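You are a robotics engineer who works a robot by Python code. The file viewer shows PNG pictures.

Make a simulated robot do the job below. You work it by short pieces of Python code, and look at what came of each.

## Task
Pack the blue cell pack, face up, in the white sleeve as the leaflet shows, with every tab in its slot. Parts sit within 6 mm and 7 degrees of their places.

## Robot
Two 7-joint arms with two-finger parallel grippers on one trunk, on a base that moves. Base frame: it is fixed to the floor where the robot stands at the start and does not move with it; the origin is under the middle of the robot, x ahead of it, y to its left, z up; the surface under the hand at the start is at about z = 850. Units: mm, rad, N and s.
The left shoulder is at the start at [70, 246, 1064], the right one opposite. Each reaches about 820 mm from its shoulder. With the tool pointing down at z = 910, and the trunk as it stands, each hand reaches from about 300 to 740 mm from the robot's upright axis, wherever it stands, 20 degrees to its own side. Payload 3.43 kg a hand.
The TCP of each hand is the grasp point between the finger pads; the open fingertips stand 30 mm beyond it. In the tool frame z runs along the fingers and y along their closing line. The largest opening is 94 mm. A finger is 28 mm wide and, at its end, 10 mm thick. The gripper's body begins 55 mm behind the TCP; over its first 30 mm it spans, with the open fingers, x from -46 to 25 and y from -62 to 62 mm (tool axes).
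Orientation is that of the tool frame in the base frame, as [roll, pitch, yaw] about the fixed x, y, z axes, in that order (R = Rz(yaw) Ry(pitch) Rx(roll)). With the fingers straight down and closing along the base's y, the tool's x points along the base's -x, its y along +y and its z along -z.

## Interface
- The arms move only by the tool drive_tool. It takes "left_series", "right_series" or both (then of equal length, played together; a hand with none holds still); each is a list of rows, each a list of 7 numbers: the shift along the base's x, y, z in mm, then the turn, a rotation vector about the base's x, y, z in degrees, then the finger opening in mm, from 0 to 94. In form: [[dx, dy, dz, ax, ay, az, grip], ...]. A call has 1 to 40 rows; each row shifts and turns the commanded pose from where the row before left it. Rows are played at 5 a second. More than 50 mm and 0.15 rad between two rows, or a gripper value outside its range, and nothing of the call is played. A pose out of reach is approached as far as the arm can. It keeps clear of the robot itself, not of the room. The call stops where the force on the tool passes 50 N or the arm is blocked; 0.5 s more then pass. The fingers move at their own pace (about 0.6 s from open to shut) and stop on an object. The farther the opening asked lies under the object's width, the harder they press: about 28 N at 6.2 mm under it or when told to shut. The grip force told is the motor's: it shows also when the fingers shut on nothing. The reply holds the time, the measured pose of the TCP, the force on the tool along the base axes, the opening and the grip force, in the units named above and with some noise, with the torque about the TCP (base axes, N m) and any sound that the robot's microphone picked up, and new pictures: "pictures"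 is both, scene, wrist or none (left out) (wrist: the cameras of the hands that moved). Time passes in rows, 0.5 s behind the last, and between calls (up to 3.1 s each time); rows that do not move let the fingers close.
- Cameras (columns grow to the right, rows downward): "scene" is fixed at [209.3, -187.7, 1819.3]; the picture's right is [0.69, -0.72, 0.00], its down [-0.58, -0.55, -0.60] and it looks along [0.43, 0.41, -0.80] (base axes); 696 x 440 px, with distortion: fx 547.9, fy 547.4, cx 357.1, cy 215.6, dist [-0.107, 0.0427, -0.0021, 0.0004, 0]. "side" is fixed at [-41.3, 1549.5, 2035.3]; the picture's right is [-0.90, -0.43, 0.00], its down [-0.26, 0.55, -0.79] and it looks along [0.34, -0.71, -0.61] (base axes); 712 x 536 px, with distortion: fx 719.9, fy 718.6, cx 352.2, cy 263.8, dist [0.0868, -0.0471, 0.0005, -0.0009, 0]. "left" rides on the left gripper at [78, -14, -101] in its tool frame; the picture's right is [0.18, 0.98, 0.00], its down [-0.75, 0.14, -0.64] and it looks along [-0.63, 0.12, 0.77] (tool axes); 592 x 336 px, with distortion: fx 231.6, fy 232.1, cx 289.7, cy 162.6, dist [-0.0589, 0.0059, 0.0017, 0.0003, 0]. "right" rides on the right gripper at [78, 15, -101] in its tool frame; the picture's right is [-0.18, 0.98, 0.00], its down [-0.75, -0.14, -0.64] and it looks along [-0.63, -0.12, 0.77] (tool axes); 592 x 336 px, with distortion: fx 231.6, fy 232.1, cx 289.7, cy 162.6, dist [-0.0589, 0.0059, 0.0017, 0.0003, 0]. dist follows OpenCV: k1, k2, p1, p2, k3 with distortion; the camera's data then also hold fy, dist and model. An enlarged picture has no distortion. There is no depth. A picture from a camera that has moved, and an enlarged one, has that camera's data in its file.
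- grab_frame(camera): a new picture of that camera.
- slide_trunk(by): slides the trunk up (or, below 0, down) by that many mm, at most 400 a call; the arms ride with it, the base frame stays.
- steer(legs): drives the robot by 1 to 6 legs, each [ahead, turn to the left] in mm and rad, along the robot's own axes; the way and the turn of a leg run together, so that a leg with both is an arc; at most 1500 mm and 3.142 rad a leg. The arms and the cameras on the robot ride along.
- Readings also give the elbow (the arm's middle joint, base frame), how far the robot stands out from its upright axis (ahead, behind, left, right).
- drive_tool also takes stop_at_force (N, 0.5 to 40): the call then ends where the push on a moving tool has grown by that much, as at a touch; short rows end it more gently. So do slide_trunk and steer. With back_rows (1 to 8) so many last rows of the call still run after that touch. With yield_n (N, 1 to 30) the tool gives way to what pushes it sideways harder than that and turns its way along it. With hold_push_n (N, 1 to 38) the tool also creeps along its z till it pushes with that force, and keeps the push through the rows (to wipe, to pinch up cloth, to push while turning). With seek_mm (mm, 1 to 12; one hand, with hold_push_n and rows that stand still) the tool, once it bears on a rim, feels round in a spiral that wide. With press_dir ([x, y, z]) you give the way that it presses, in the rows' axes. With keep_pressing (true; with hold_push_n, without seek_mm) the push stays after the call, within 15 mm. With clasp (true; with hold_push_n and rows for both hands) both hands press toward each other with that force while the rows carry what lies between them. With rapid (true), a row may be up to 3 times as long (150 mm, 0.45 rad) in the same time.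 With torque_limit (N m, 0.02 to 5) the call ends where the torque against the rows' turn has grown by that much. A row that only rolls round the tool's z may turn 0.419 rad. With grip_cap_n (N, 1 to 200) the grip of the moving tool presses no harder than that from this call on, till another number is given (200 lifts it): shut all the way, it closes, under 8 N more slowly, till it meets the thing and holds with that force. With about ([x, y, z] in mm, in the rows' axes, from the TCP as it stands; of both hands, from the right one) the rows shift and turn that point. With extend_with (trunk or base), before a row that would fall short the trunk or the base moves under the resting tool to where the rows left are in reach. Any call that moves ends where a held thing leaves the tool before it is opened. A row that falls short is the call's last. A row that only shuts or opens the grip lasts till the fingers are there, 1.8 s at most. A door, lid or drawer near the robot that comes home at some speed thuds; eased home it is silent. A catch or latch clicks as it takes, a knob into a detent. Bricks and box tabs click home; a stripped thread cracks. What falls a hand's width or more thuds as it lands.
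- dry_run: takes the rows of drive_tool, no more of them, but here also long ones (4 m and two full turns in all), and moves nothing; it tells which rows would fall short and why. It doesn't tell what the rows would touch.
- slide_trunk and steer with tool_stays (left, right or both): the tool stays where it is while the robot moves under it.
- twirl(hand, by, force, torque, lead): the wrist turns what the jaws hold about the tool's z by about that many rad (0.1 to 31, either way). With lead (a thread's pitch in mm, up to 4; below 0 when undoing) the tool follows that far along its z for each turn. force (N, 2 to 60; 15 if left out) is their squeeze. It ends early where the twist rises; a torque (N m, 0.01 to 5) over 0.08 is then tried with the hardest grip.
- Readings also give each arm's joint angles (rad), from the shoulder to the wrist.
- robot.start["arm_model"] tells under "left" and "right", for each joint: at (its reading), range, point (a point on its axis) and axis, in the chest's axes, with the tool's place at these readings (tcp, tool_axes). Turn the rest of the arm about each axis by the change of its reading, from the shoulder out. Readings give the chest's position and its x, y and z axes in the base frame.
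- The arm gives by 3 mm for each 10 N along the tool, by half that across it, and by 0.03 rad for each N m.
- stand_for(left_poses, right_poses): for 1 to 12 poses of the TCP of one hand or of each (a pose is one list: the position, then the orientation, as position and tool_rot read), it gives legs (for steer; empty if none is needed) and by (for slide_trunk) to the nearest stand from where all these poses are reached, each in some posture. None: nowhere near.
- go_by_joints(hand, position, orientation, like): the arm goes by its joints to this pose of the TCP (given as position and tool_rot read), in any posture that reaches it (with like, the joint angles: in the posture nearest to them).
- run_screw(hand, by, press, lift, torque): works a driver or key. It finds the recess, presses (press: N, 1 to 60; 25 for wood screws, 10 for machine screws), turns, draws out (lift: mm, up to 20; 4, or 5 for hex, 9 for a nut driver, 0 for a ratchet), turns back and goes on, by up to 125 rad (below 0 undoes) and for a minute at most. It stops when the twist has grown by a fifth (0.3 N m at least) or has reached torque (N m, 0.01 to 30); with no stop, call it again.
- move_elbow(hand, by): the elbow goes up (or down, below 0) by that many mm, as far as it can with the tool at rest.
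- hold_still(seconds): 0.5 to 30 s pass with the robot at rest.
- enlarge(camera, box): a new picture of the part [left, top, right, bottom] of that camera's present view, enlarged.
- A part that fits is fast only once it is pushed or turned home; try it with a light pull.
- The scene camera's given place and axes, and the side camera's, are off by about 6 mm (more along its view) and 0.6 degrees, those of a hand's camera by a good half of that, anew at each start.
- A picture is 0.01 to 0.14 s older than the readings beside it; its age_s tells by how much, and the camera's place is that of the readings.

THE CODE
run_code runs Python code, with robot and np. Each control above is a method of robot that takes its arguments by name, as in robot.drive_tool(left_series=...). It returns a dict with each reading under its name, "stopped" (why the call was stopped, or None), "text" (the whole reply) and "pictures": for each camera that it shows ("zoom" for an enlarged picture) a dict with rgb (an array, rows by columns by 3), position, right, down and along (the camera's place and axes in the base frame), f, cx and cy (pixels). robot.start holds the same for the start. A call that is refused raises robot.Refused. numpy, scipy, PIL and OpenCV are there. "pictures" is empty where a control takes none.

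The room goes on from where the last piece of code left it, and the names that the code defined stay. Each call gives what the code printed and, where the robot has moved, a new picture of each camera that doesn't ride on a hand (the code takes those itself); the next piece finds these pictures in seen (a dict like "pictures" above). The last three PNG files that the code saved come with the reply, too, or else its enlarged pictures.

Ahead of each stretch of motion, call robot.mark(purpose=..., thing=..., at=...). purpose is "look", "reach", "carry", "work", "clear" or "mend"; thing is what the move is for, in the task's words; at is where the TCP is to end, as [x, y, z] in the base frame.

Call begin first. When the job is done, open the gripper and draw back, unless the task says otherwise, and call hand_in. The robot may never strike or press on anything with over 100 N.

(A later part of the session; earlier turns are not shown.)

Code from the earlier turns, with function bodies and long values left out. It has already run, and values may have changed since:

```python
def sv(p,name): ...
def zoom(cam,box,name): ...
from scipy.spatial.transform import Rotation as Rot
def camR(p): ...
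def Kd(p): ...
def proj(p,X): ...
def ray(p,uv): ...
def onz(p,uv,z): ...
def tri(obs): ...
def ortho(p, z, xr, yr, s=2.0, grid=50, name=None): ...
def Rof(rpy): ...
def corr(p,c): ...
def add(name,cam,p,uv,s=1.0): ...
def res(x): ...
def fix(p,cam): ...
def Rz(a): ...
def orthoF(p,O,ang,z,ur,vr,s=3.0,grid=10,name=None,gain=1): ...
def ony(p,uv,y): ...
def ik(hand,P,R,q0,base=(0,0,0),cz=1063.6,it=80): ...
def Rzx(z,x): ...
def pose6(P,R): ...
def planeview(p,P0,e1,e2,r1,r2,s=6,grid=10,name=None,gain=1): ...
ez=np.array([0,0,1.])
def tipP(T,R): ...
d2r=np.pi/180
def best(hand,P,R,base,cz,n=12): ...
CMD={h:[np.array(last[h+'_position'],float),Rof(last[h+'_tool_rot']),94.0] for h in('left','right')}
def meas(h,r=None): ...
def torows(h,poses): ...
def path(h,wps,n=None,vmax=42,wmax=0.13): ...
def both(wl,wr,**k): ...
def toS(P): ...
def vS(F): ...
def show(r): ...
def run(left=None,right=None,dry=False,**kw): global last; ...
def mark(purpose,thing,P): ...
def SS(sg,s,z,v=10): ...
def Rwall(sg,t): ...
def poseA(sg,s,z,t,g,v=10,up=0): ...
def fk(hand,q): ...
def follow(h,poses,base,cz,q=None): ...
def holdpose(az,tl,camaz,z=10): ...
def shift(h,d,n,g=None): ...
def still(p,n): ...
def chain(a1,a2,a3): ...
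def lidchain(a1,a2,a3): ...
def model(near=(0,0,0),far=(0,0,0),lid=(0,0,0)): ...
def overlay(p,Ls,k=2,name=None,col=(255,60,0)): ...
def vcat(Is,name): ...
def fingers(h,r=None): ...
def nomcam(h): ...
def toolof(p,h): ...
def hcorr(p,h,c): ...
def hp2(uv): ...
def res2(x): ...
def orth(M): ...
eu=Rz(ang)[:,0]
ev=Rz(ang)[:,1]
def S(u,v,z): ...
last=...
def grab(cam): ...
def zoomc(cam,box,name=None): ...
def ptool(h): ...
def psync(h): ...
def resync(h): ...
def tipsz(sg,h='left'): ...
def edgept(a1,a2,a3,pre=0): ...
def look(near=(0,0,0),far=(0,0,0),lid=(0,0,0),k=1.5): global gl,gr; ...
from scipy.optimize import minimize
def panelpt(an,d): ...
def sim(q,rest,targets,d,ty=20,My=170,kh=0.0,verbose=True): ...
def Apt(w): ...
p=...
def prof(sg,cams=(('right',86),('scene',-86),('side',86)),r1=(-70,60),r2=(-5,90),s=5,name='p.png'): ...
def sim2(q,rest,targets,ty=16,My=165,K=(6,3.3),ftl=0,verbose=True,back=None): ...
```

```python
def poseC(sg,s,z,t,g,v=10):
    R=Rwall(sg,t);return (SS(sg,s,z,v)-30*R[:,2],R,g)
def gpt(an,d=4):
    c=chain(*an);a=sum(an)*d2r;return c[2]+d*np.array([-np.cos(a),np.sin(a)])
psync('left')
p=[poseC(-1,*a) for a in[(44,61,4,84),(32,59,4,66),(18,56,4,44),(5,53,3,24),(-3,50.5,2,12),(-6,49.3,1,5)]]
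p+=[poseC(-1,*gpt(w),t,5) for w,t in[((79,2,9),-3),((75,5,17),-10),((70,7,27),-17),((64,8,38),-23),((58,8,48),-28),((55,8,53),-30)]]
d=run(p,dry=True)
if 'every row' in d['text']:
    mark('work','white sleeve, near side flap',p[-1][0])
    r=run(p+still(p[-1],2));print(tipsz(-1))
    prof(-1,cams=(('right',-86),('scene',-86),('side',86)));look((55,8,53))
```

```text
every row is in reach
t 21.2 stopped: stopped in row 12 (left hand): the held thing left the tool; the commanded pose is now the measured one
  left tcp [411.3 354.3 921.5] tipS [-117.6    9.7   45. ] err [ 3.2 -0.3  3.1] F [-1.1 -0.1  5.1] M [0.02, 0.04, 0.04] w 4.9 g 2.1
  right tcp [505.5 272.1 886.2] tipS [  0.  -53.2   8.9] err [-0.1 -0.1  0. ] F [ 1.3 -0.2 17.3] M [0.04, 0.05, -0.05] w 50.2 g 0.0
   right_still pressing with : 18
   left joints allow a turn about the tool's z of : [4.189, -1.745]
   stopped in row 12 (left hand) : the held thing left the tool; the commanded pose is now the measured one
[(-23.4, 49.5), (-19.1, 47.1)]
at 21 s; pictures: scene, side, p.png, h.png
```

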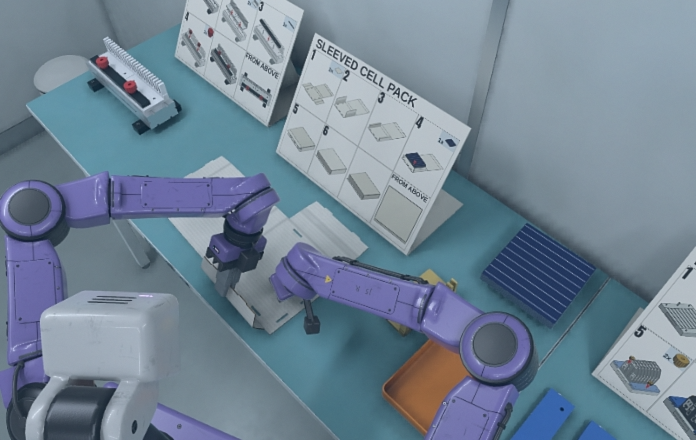

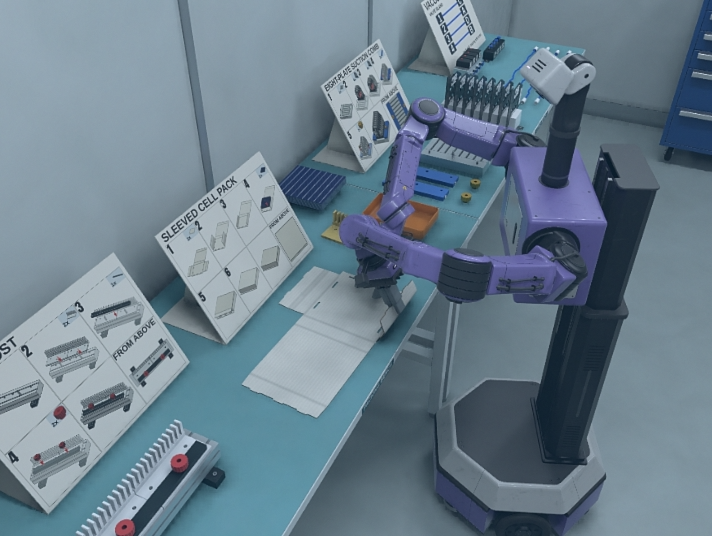

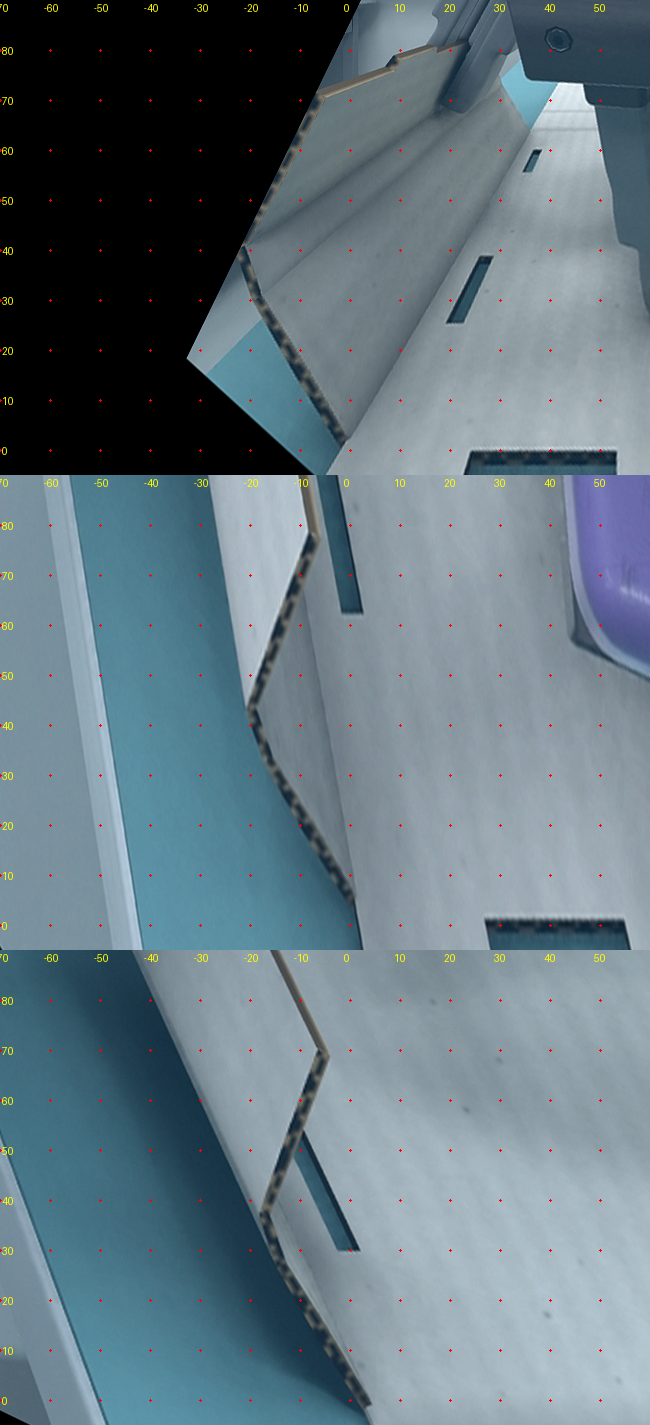

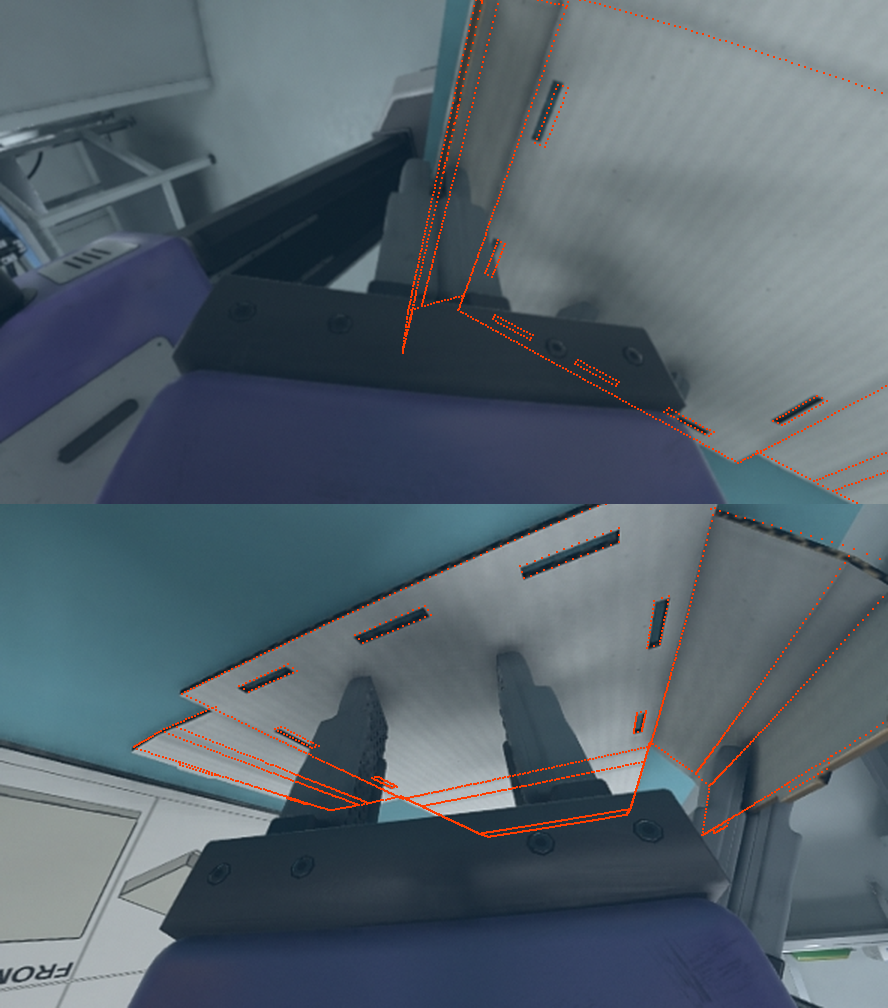

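```python
def poseU(u,v,z,tu,g):
    R=Rzx(eu*np.sin(tu*d2r)-ez*np.cos(tu*d2r),ev);return (S(u,v,z)-30*R[:,2],R,g)
p0=[poseC(-1,-21,51,-27,14),poseC(-1,-20,60,-22,28),poseC(-1,-17,76,-16,42),poseC(-1,-6,94,-11,55,14)]
p0+=[poseU(*a) for a in[(-78,22,102,-8,68),(-40,28,100,-6,80),(2,30,92,-5,94),(44,27,80,-4,94),(84,20,66,-3.5,94),(114,11,50,-3.5,94),(131,4,34,-3.5,94),(137,1,21,-3.5,94)]]
p0+=[poseA(1,-86,10,3.5,94,0)]
d=run(p0,dry=True)
if 'every row' in d['text']:
    mark('reach','white sleeve, far side flap',p0[-1][0])
    r=run(p0);print(tipsz(1))
    prof(-1,cams=(('right',-86),('side',86)));look((55,0,30))
```

```text
every row is in reach
t 24.4 stopped: None
  left tcp [657.2 326.7 890.1] tipS [142.7  -0.8   9.8] err [ 4.2 -0.7 -3. ] F [-0.   0.1 -0.3] M [0.01, 0.0, 0.0] w 93.8 g 0.0
  right tcp [505.6 272.2 886.2] tipS [  0.1 -53.2   8.8] err [0. 0. 0.] F [ 0.6 -1.2 18.6] M [0.03, 0.04, -0.02] w 50.2 g 0.0
   right_still pressing with : 18
   left joints allow a turn about the tool's z of : [4.189, -1.745]
[(-89.2, 9.2), (4.5, 13.6)]
at 24 s; pictures: scene, side, p.png, h.png
```

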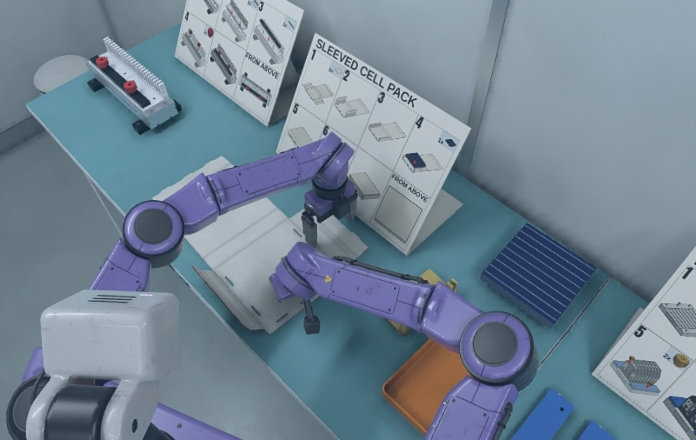

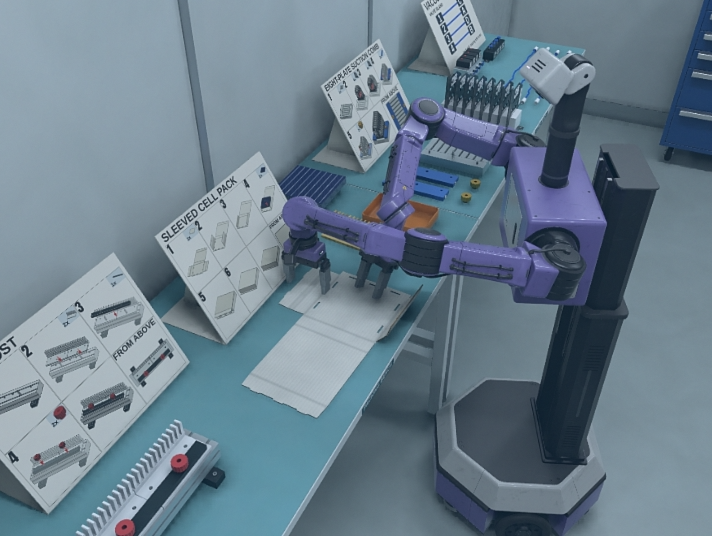

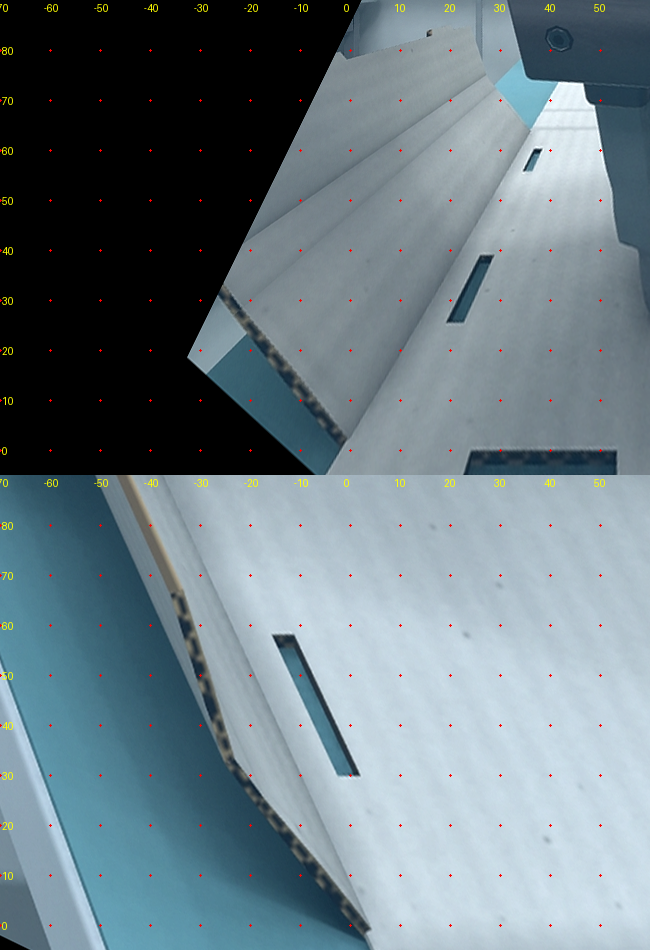

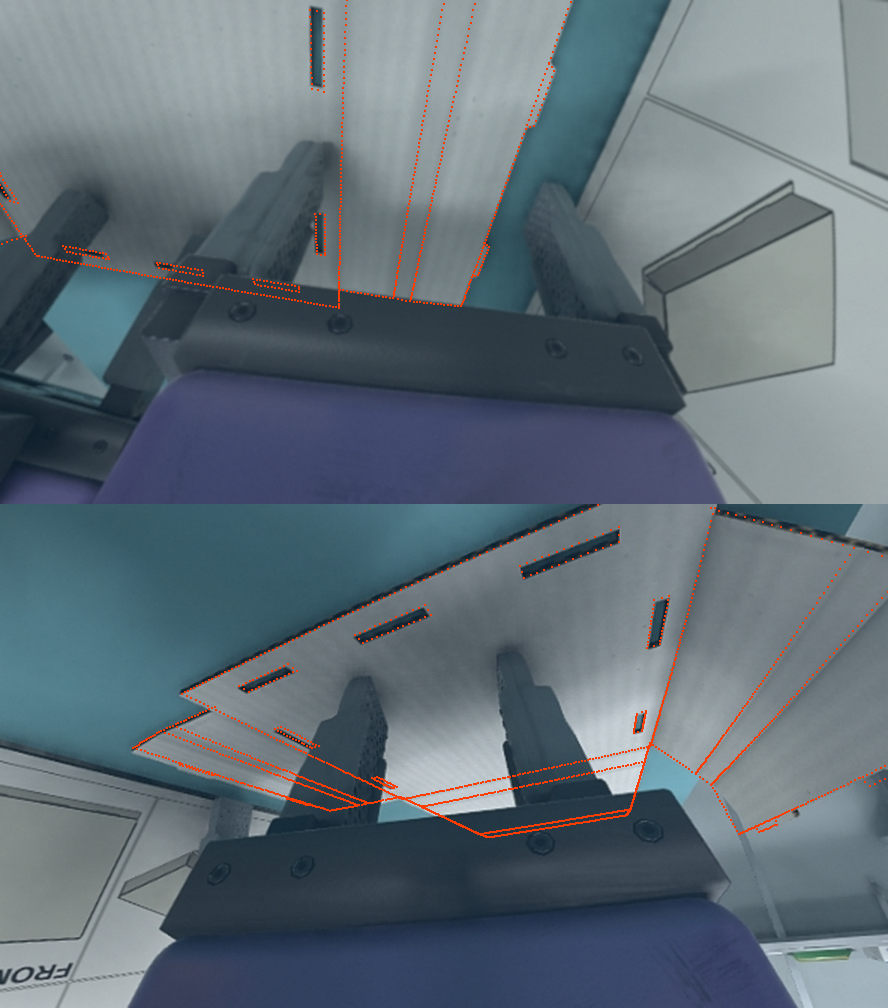

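```python
mark('work','white sleeve, base panel',CMD['right'][0])
r=run(right=still(CMD['right'],3),hold_push_n=28,press_dir=[0,0,-1],keep_pressing=True)
psync('left');print(tipsz(1))
p=[poseA(1,s,z,t,94,v) for s,z,t,v in[(-87,7.5,4,-4),(-84.5,6,4.5,-8),(-82.5,4.5,5,-11),(-81.5,3,5,-12),(-81,2,5,-12),(-81,1,5,-12),(-81,0,5,-12),(-81,-1,5,-12),(-81,-2,5,-12),(-81,-3,5,-12)]]
mark('reach','white sleeve, far side flap',p[5][0])
r=run(p,stop_at_force=2.5);print(tipsz(1))
look((51,0,21))
```

```text
t 25.2 stopped: None
  left tcp [655.7 327.3 890.6] tipS [141.3  -0.2  10.3] err [ 2.7 -0.2 -2.5] F [ 0.8  0.3 -0.5] M [0.01, 0.02, 0.02] w 93.8 g 0.1
  right tcp [505.5 272.  886.1] tipS [  0.  -53.2   8.8] err [-0.1 -0.2 -0.1] F [ 2.6 -1.6 27.9] M [0.04, 0.11, -0.01] w 50.2 g 0.1
   left_mean force : [0.28, 0.4, 0.26]
   right_mean force : [1.51, -1.24, 22.92]
   right_still pressing with : 28
   right joints allow a turn about the tool's z of : [6.283, -0.349]
[(-88.5, 9.6), (5.2, 13.8)]
t 27.5 stopped: stopped in row 9 (left hand): the force on the tool changed by as much as was asked; the commanded pose now lies on the row's line, as far along as the tool got
  left tcp [649.4 315.3 883.2] tipS [135.3 -12.6   3. ] err [ 1.4 -0.6  1.9] F [-0.2 -0.4  0.8] M [-0.04, -0.05, -0.01] w 93.7 g 0.0
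  right tcp [505.5 272.  886.1] tipS [  0.1 -53.2   8.8] err [-0.2 -0.2  0.7] F [ 1.8 -0.2 28.4] M [0.09, 0.13, 0.02] w 50.2 g 0.0
   right_still pressing with : 28
   left joints allow a turn about the tool's z of : [4.189, -1.745]
   stopped in row 9 (left hand) : the force on the tool changed by as much as was asked; the commanded pose now lies on the row's line, as far along as the tool got
[(-81.9, 2.4), (11.6, 8.3)]
at 28 s; pictures: scene, side, h.png
```

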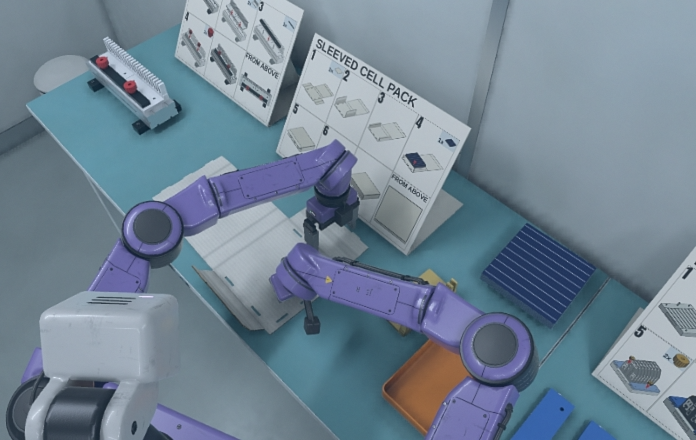

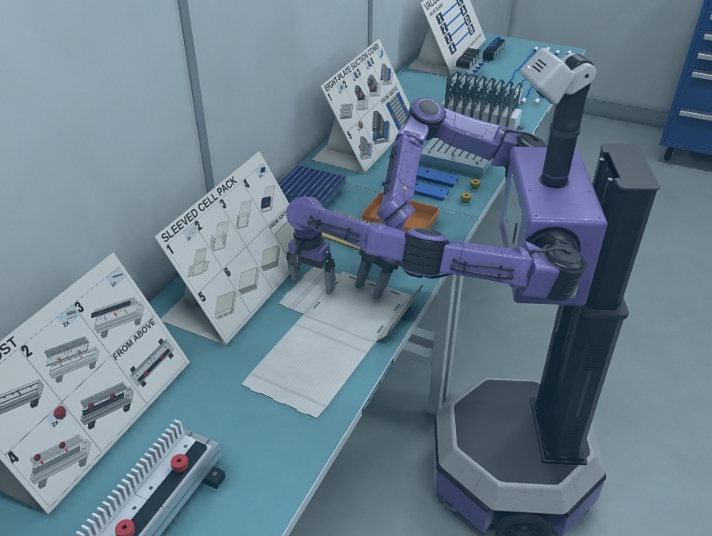

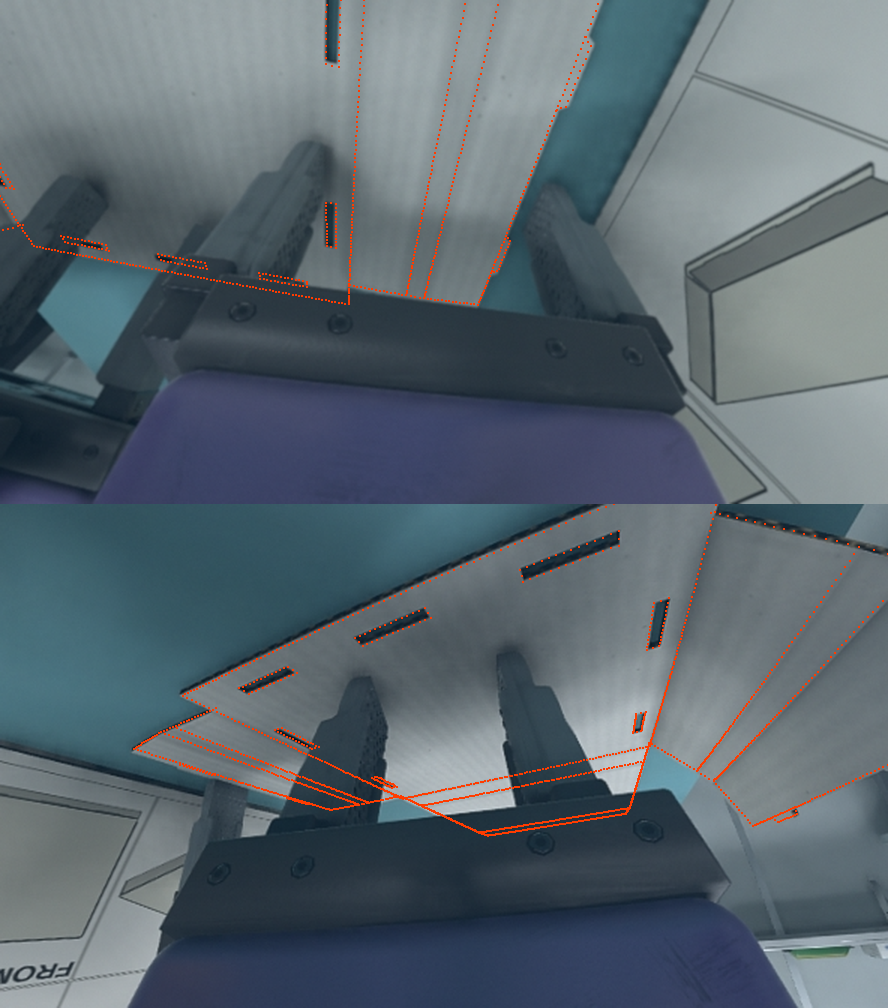

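```python
P,R,g=CMD['left']
p=[(P-eu*d+ez*dz,R,g) for d,dz in[(1.5,-.2),(3,-.3),(4.2,-.3),(5.2,-.3),(6.2,-.3),(7.2,-.3),(8.2,-.3),(9.2,-.3),(10.2,-.3)]]
mark('reach','white sleeve, far side flap',p[4][0])
r=run(p,stop_at_force=5);print(tipsz(1))
z=zoomc('left',[290,50,440,170],'z1.png')
```

```text
t 29.8 stopped: stopped in row 9 (left hand): the force on the tool changed by as much as was asked; the commanded pose now lies on the row's line, as far along as the tool got
  left tcp [644.4 315.5 883.6] tipS [130.3 -12.7   3.4] err [ 6.3  0.  -1.7] F [ 2.4  1.  -0.6] M [-0.01, -0.08, 0.02] w 93.8 g 0.0
  right tcp [505.5 272.1 886.1] tipS [  0.  -53.1   8.8] err [-0.2 -0.1  0.7] F [ 0.5 -2.  29.4] M [-0.0, 0.05, 0.0] w 50.2 g 0.1
   right_still pressing with : 28
   left joints allow a turn about the tool's z of : [4.189, -1.745]
   stopped in row 9 (left hand) : the force on the tool changed by as much as was asked; the commanded pose now lies on the row's line, as far along as the tool got
[(-75.3, 2.6), (18.3, 8.6)]
at 30 s; pictures: scene, side, z1.png
```

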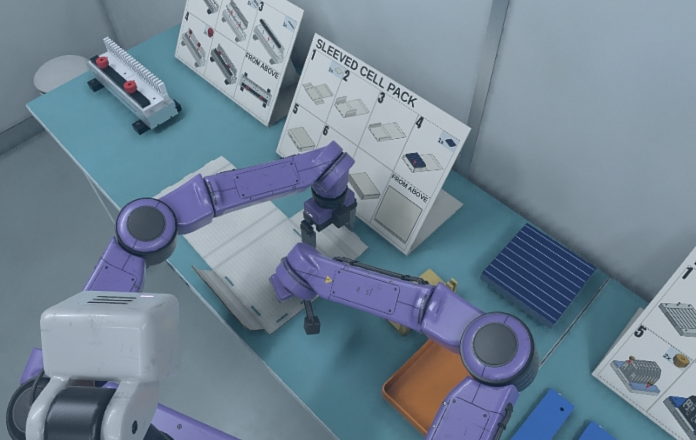

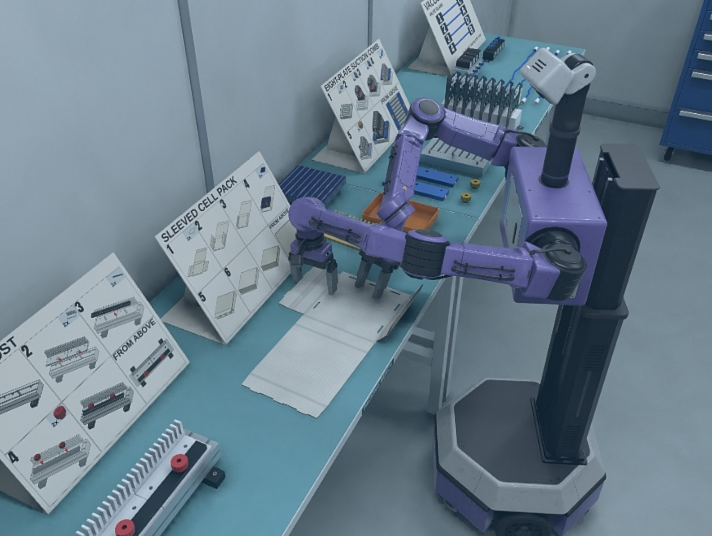

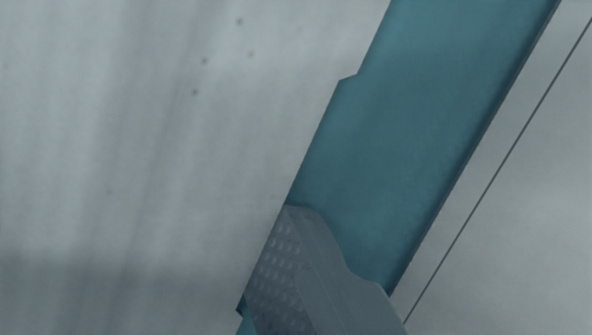

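```python
P,R,g=CMD['left'];P0f=P.copy()
def dS(sg,d): return -sg*eu*d[0]+ez*d[1]
e0=edgept(0,0,0)
ds=[np.array([1.2,0]),np.array([1.8,2.5])]+[edgept(*w,pre)-e0 for w,pre in[((3,3,2),2.0),((4,6,5),2.4),((4,10,11),2.8),((2,13,20),3),((0,12,30),3),((0,11,40),3)]]
print(np.array(ds))
p=[(P+dS(1,d),R,g) for d in ds]
mark('work','white sleeve, far side flap',p[-1][0])
r=run(p+still(p[-1],2),stop_at_force=30);print(tipsz(1))
prof(1,cams=(('right',-86),('side',86)),r1=(-90,30),r2=(-5,70),s=6);look((51,0,21),(0,11,42))
```

```text
[[ 1.2  0. ]
 [ 1.8  2.5]
 [ 2.2  7.2]
 [ 3.3 12.3]
 [ 5.5 18.1]
 [ 8.2 21.9]
 [10.4 23.3]
 [13.8 26.6]]
t 32.7 stopped: None
  left tcp [629.4 317.8 909.1] tipS [115.1 -11.5  28.9] err [ 1.4  0.  -3.3] F [ 0.3 -0.4  0.1] M [0.0, -0.01, 0.01] w 93.8 g 0.0
  right tcp [505.4 272.1 886.1] tipS [ -0.1 -53.1   8.8] err [-0.3 -0.1  0.7] F [ 1.4 -1.6 28.2] M [0.01, 0.11, -0.01] w 50.2 g 0.1
   left_mean force : [0.6, -0.06, 0.5]
   right_mean force : [1.66, -1.2, 27.84]
   right_still pressing with : 28
   left joints allow a turn about the tool's z of : [4.189, -1.745]
[(-62.3, 28.1), (31.3, 34.2)]
at 33 s; pictures: scene, side, p.png, h.png
```

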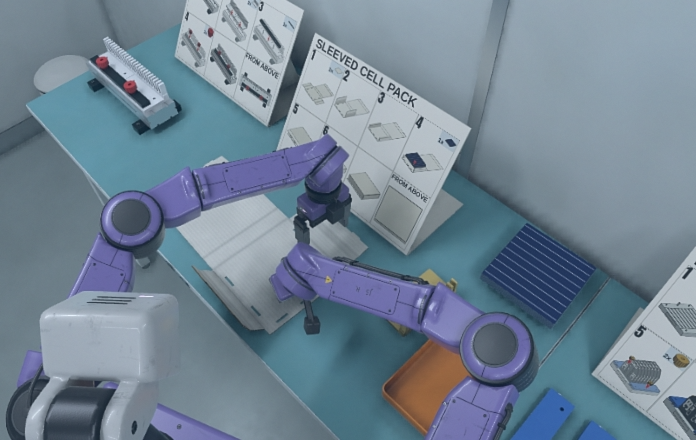

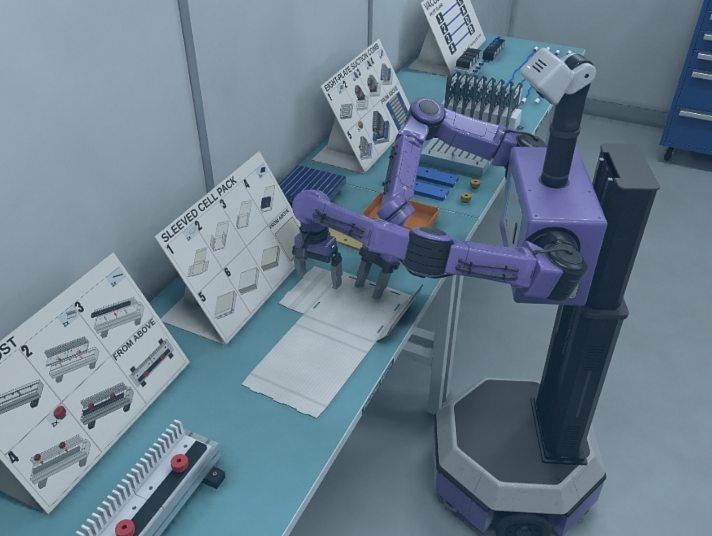

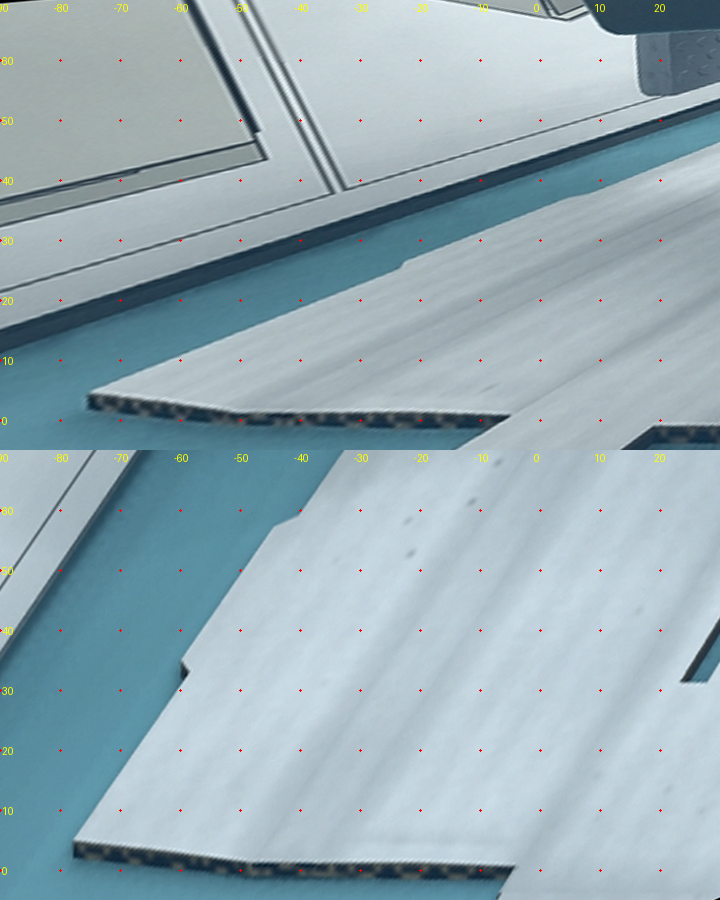

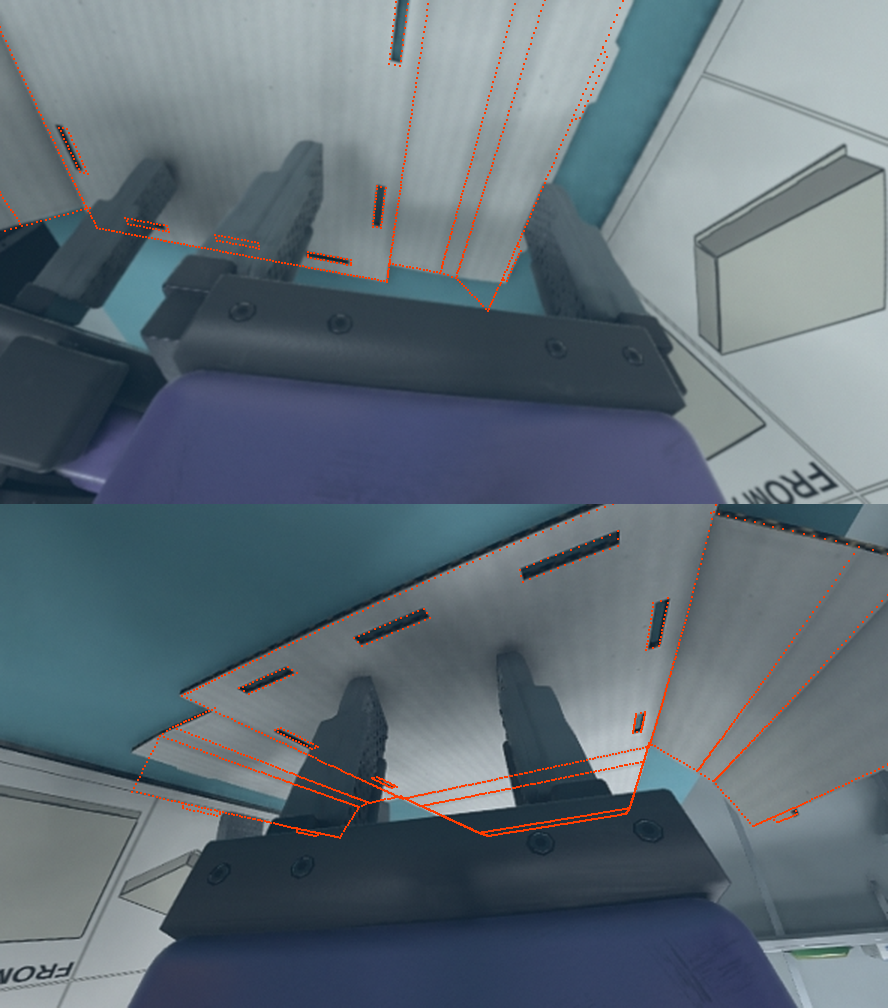

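```python
psync('left')
def poseY(sg,s,z,t,g,v,yaw):
    R=Rz(yaw*d2r)@Rwall(sg,t);return (SS(sg,s,z,v)-30*R[:,2],R,g)
base=last['robot x, y, heading']
for v,yaw,t in[(106,-4,0),(106,-4,-3),(-106,4,0)]:
    w=[poseY(1,-60,26,t,10,v*0.8,yaw),poseY(1,-69,3,t,0,v,yaw)]
    p=path('left',w,vmax=25);run(p,dry=True)
    print(ik('left',p[-1][0],p[-1][1],last['left_joint angles'],(102.5,18,0.383),last['chest position'][2]))
print(last['text'])
```

```text
left hand would fall short: row 7, 8 (row 7: the arm is stretched; short by 5.0 mm and 0.0 rad; no clear posture reaches the last pose from here; it does with the base 100.0 mm ahead and 0.0 to the left; it does with the tool turned by [0.314, -0.419, 0.0] rad about the base axes; with extend_with the robot looks for a place from which the rows are in reach)
(array([ 1.7, -0. ,  1.1,  0.3,  1.5,  1.8,  0.7]), np.float64(8.08284327571937), np.float64(0.22229350385142455), array([ 354.5,  354.1, 1073.6]))
every row is in reach
(array([1.7, 0.1, 1.2, 0.4, 1.4, 1.8, 0.8]), np.float64(1.928137408821552e-06), np.float64(0.38448176430634456), array([ 345.7,  378.7, 1081.7]))
every row is in reach
(array([ 1.7, -0.1,  1.3,  0.8,  1.3,  1.8,  1.4]), np.float64(7.538069675524299e-06), np.float64(0.32838560323216803), array([ 358.2,  332.9, 1096.4]))
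time_s: 32.7
left_position: [629.4, 317.8, 909.1]
left_tool_rot: [-3.077, 0.0, 1.501]
left_ft_force: [0.3, -0.4, 0.1]
left_mean force: [0.6, -0.06, 0.5]
left_moment: [0.0, -0.01, 0.01]
left_gripper_width: 93.8
left_grasp_force: 0.0
left_joint angles: [1.85, 0.213, 1.173, 1.044, 1.436, 1.803, 1.297]
left_elbow: [322.9, 410.9, 1133.8]
right_position: [505.4, 272.1, 886.1]
right_tool_rot: [-3.14, 0.45, -1.903]
right_ft_force: [1.3, -1.7, 28.2]
right_mean force: [1.66, -1.2, 27.84]
right_still pressing with: 28
right_moment: [0.02, 0.11, -0.01]
right_gripper_width: 50.2
right_grasp_force: 0.1
right_joint angles: [1.887, 0.262, 1.246, 1.792, 1.227, 1.08, -2.7]
right_elbow: [535.8, -123.5, 1144.3]
left joints allow a turn about the tool's z of: [4.189, -1.745]
trunk travel left (down, up): [-645.0, 195.0]
robot x, y, heading: [99.9, 19.7, 0.383]
stands out: [666.0, 272.0, 359.0, 356.0]
chest position: [101.1, 18.3, 1063.9]
chest axes: [[0.927, 0.3751, 0.0024], [-0.3751, 0.927, 0.0008], [-0.0019, -0.0016, 1.0]]
at 33 s; pictures: scene, side
```

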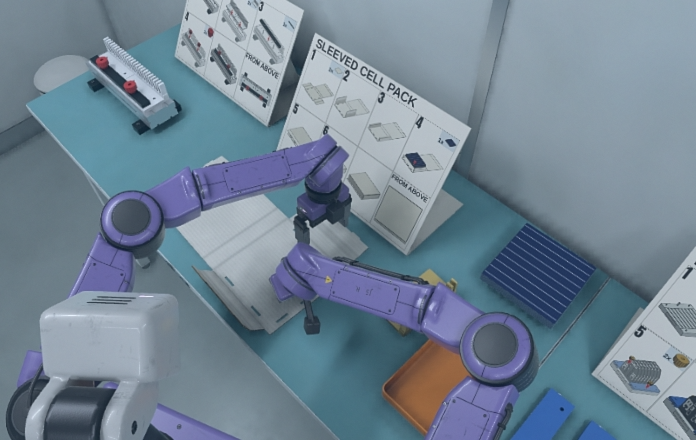

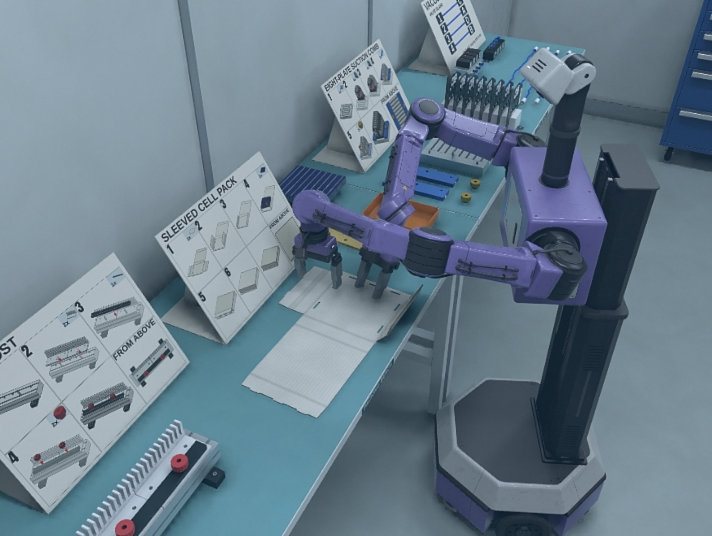

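```python
w=[poseY(1,-58,25,0,6,-85,4),poseY(1,-69,8,0,0,-105,4)]
p=path('left',w,vmax=25)
arc=[poseY(1,-68*np.cos(a*d2r),2+68*np.sin(a*d2r),0,0,-99,4) for a in(0,20,40,60,75)]
d=run(p+arc,dry=True)
if 'every row' in d['text']:
    mark('mend','white sleeve, far side flap',poseY(1,-69,1,0,0,-104,4)[0])
    r=run(p);print(tipsz(1))
    r=run(shift('left',[0,0,-12],8),stop_at_force=3);print(tipsz(1),toS(ptool('left')[0]),r['left_tool_rot'])
    look((51,0,21))
```

```text
every row is in reach
t 34.5 stopped: None
  left tcp [677.  222.4 888.1] tipS [ 171.8 -103.4    7.8] err [ 3.2  1.6 -0.2] F [-0.3  0.3 -0.1] M [-0.0, 0.01, -0.02] w 0.0 g 21.9
  right tcp [505.4 272.1 886.1] tipS [ -0.1 -53.1   8.8] err [-0.3 -0.1  0.7] F [ 2.  -1.5 28.4] M [0.02, 0.1, 0.01] w 50.2 g 0.1
   right_still pressing with : 28
   left joints allow a turn about the tool's z of : [4.363, -1.571]
[(-71.7, 7.7), (-71.7, 7.7)]
t 36.4 stopped: stopped in row 7 (left hand): the force on the tool changed by as much as was asked; the commanded pose now lies on the row's line, as far along as the tool got
  left tcp [675.2 220.5 880.6] tipS [ 170.1 -105.4    0.3] err [ 1.5 -0.4  4.3] F [-0.   0.1  0. ] M [0.01, 0.01, -0.01] w 0.0 g 21.9
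  right tcp [505.4 272.1 886.1] tipS [ -0.1 -53.1   8.8] err [-0.3 -0.1  0.7] F [ 1.6 -1.4 28.5] M [0.05, 0.11, -0.03] w 50.2 g 0.1
   right_still pressing with : 28
   left joints allow a turn about the tool's z of : [4.363, -1.571]
   stopped in row 7 (left hand) : the force on the tool changed by as much as was asked; the commanded pose now lies on the row's line, as far along as the tool got
[(-69.8, 1.7), (-69.8, 1.7)] [ 168.2 -105.1   31.7] [3.121, 0.003, 1.567]
at 36 s; pictures: scene, side, h.png
```

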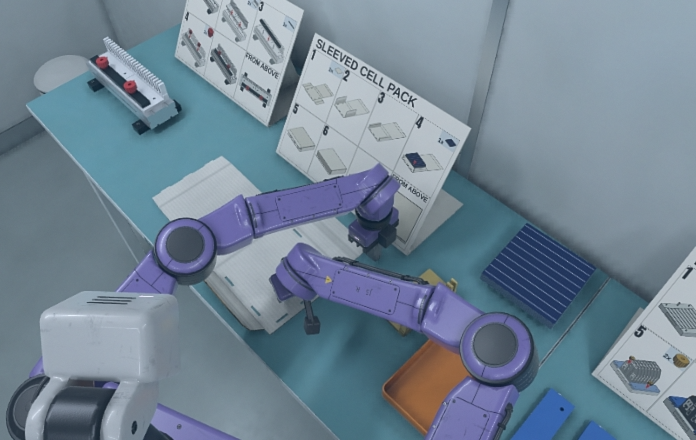

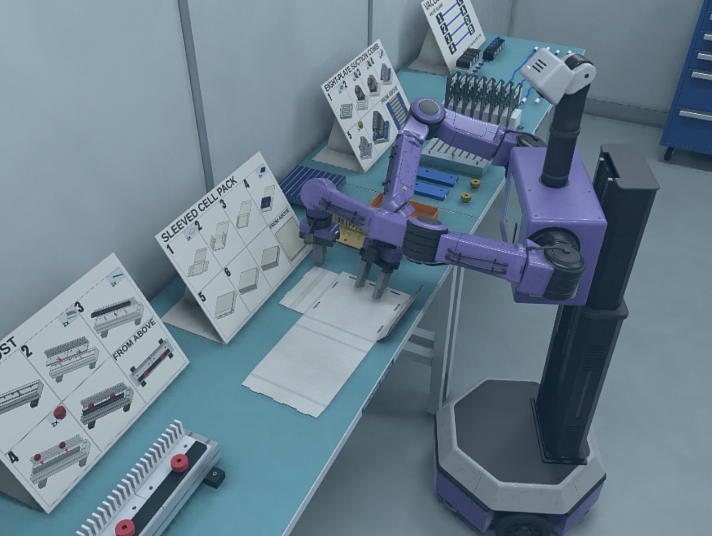

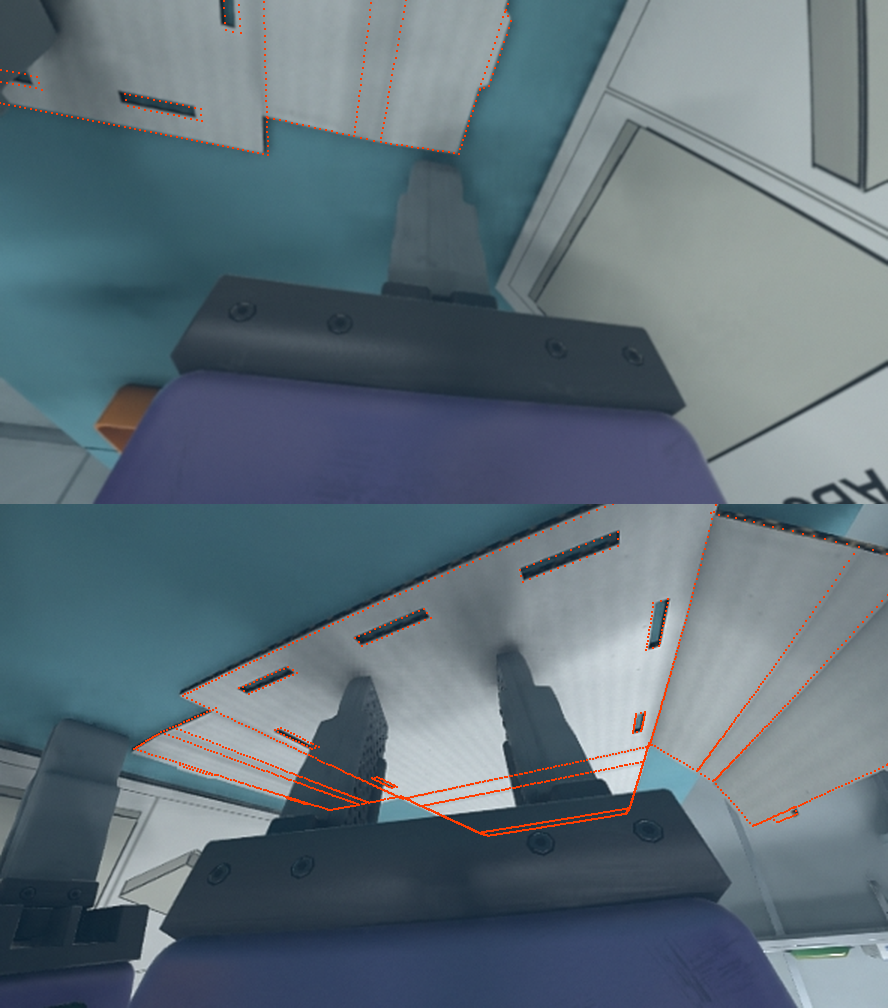

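```python
P,R,g=CMD['left']
R=Rot.from_rotvec(ev*0.012).as_matrix()@R
p=[(P-eu*0.8+ev*2.5-ez*0.7,R,0)];p+=still(p[-1],5)
pd=[float(a) for a in ev]
mark('work','white sleeve, far side flap',P+ev*6)
r=run(p,hold_push_n=9,press_dir=pd,keep_pressing=True);print(tipsz(1),toS(ptool('left')[0]),r['left_tool_rot'])
zoomc('right',[20,110,150,190],'z1.png');zoomc('left',[240,70,350,140],'z2.png')
```

```text
t 37.7 stopped: None
  left tcp [674.6 229.1 880.6] tipS [168.6 -97.2   0.3] err [ 0.9  5.7 -0.7] F [ 2.3 -8.6  1.1] M [-0.25, -0.01, 0.03] w 0.0 g 21.9
  right tcp [505.3 272.  886.1] tipS [ -0.1 -53.1   8.8] err [-0.4 -0.2  0.7] F [ 0.9  2.5 27.1] M [0.09, 0.06, -0.01] w 50.2 g 0.1
   left_mean force : [0.41, -6.06, 0.96]
   left_still pressing with : 9
   right_mean force : [1.24, 1.45, 27.23]
   right_still pressing with : 28
   left joints allow a turn about the tool's z of : [4.363, -1.571]
[(-69.2, 1.3), (-69.2, 1.3)] [167.9 -97.8  31.3] [3.131, 0.013, 1.564]
at 38 s; pictures: scene, side, z1.png, z2.png
```

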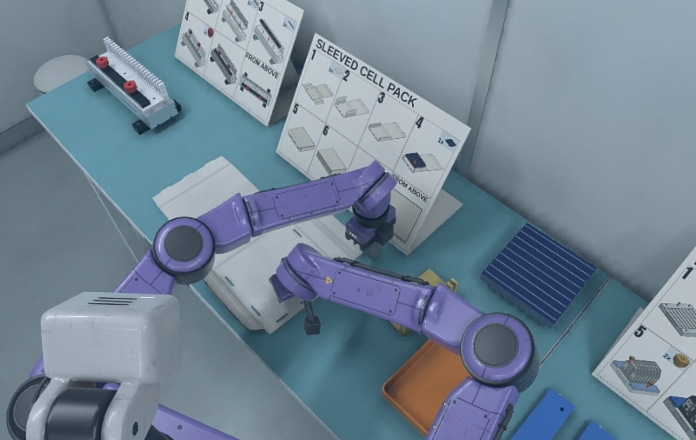

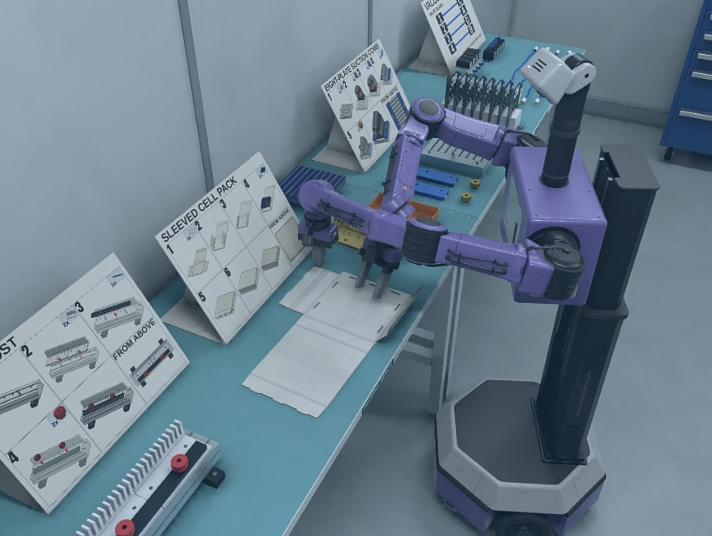

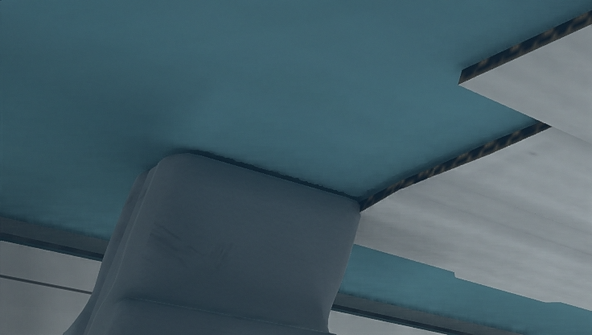

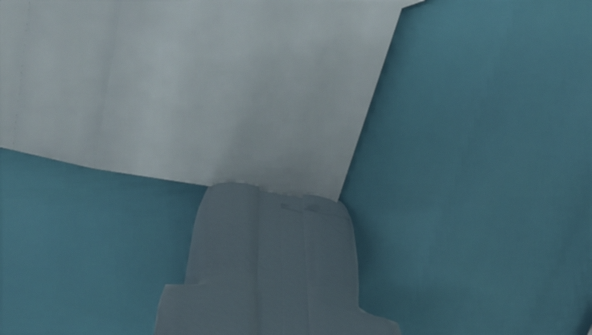

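```python
P,R,g=CMD['left']
def cpt(an,d=30.5):
    c=chain(*an);a=sum(an)*d2r;return c[2]+d*np.array([-np.cos(a),np.sin(a)])
ws=[(2,1,.7),(5,2.8,2),(10,5.5,4),(16,9,6.5),(24,10,7.5),(34,9,7),(45,8,6),(55,8,6),(61,8,6)]
ds=[cpt(w)-cpt((0,0,0)) for w in ws];print(np.array(ds))
p=[(P+dS(1,d),R,0) for d in ds]
mark('work','white sleeve, far side flap',p[-1][0])
r=run(p+still(p[-1],2),hold_push_n=9,press_dir=pd,keep_pressing=True);print(tipsz(1),toS(ptool('left')[0]))
prof(1,cams=(('right',-86),('side',86)),r1=(-90,30),r2=(-5,85),s=5);look((51,0,21),(61,8,6))
```

```text
[[ 0.1  3.7]
 [ 0.7  9.6]
 [ 2.6 18.9]
 [ 6.8 29.7]
 [12.4 39.8]
 [19.5 49.4]
 [28.9 58.4]
 [39.7 65.4]
 [46.7 68.7]]
t 40.4 stopped: None
  left tcp [629.2 252.4 947.9] tipS [121.7 -76.8  67.6] err [ 0.2 21.1 -2.5] F [ 0.4  0.2 -1.1] M [-0.01, -0.0, 0.0] w 0.0 g 21.0
  right tcp [505.3 272.3 886.1] tipS [ -0.2 -52.8   8.8] err [-0.4  0.1  0.7] F [ 1.3 -0.  27.9] M [0.04, 0.04, 0.07] w 50.2 g 0.1
   left_mean force : [-0.46, -0.01, -0.14]
   left_still pressing with : 9
   right_mean force : [1.35, -0.73, 27.84]
   right_still pressing with : 28
   left joints allow a turn about the tool's z of : [4.538, -1.396]
[(-21.8, 70.3), (-21.8, 70.3)] [120.5 -76.2 100.3]
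at 40 s; pictures: scene, side, p.png, h.png
```

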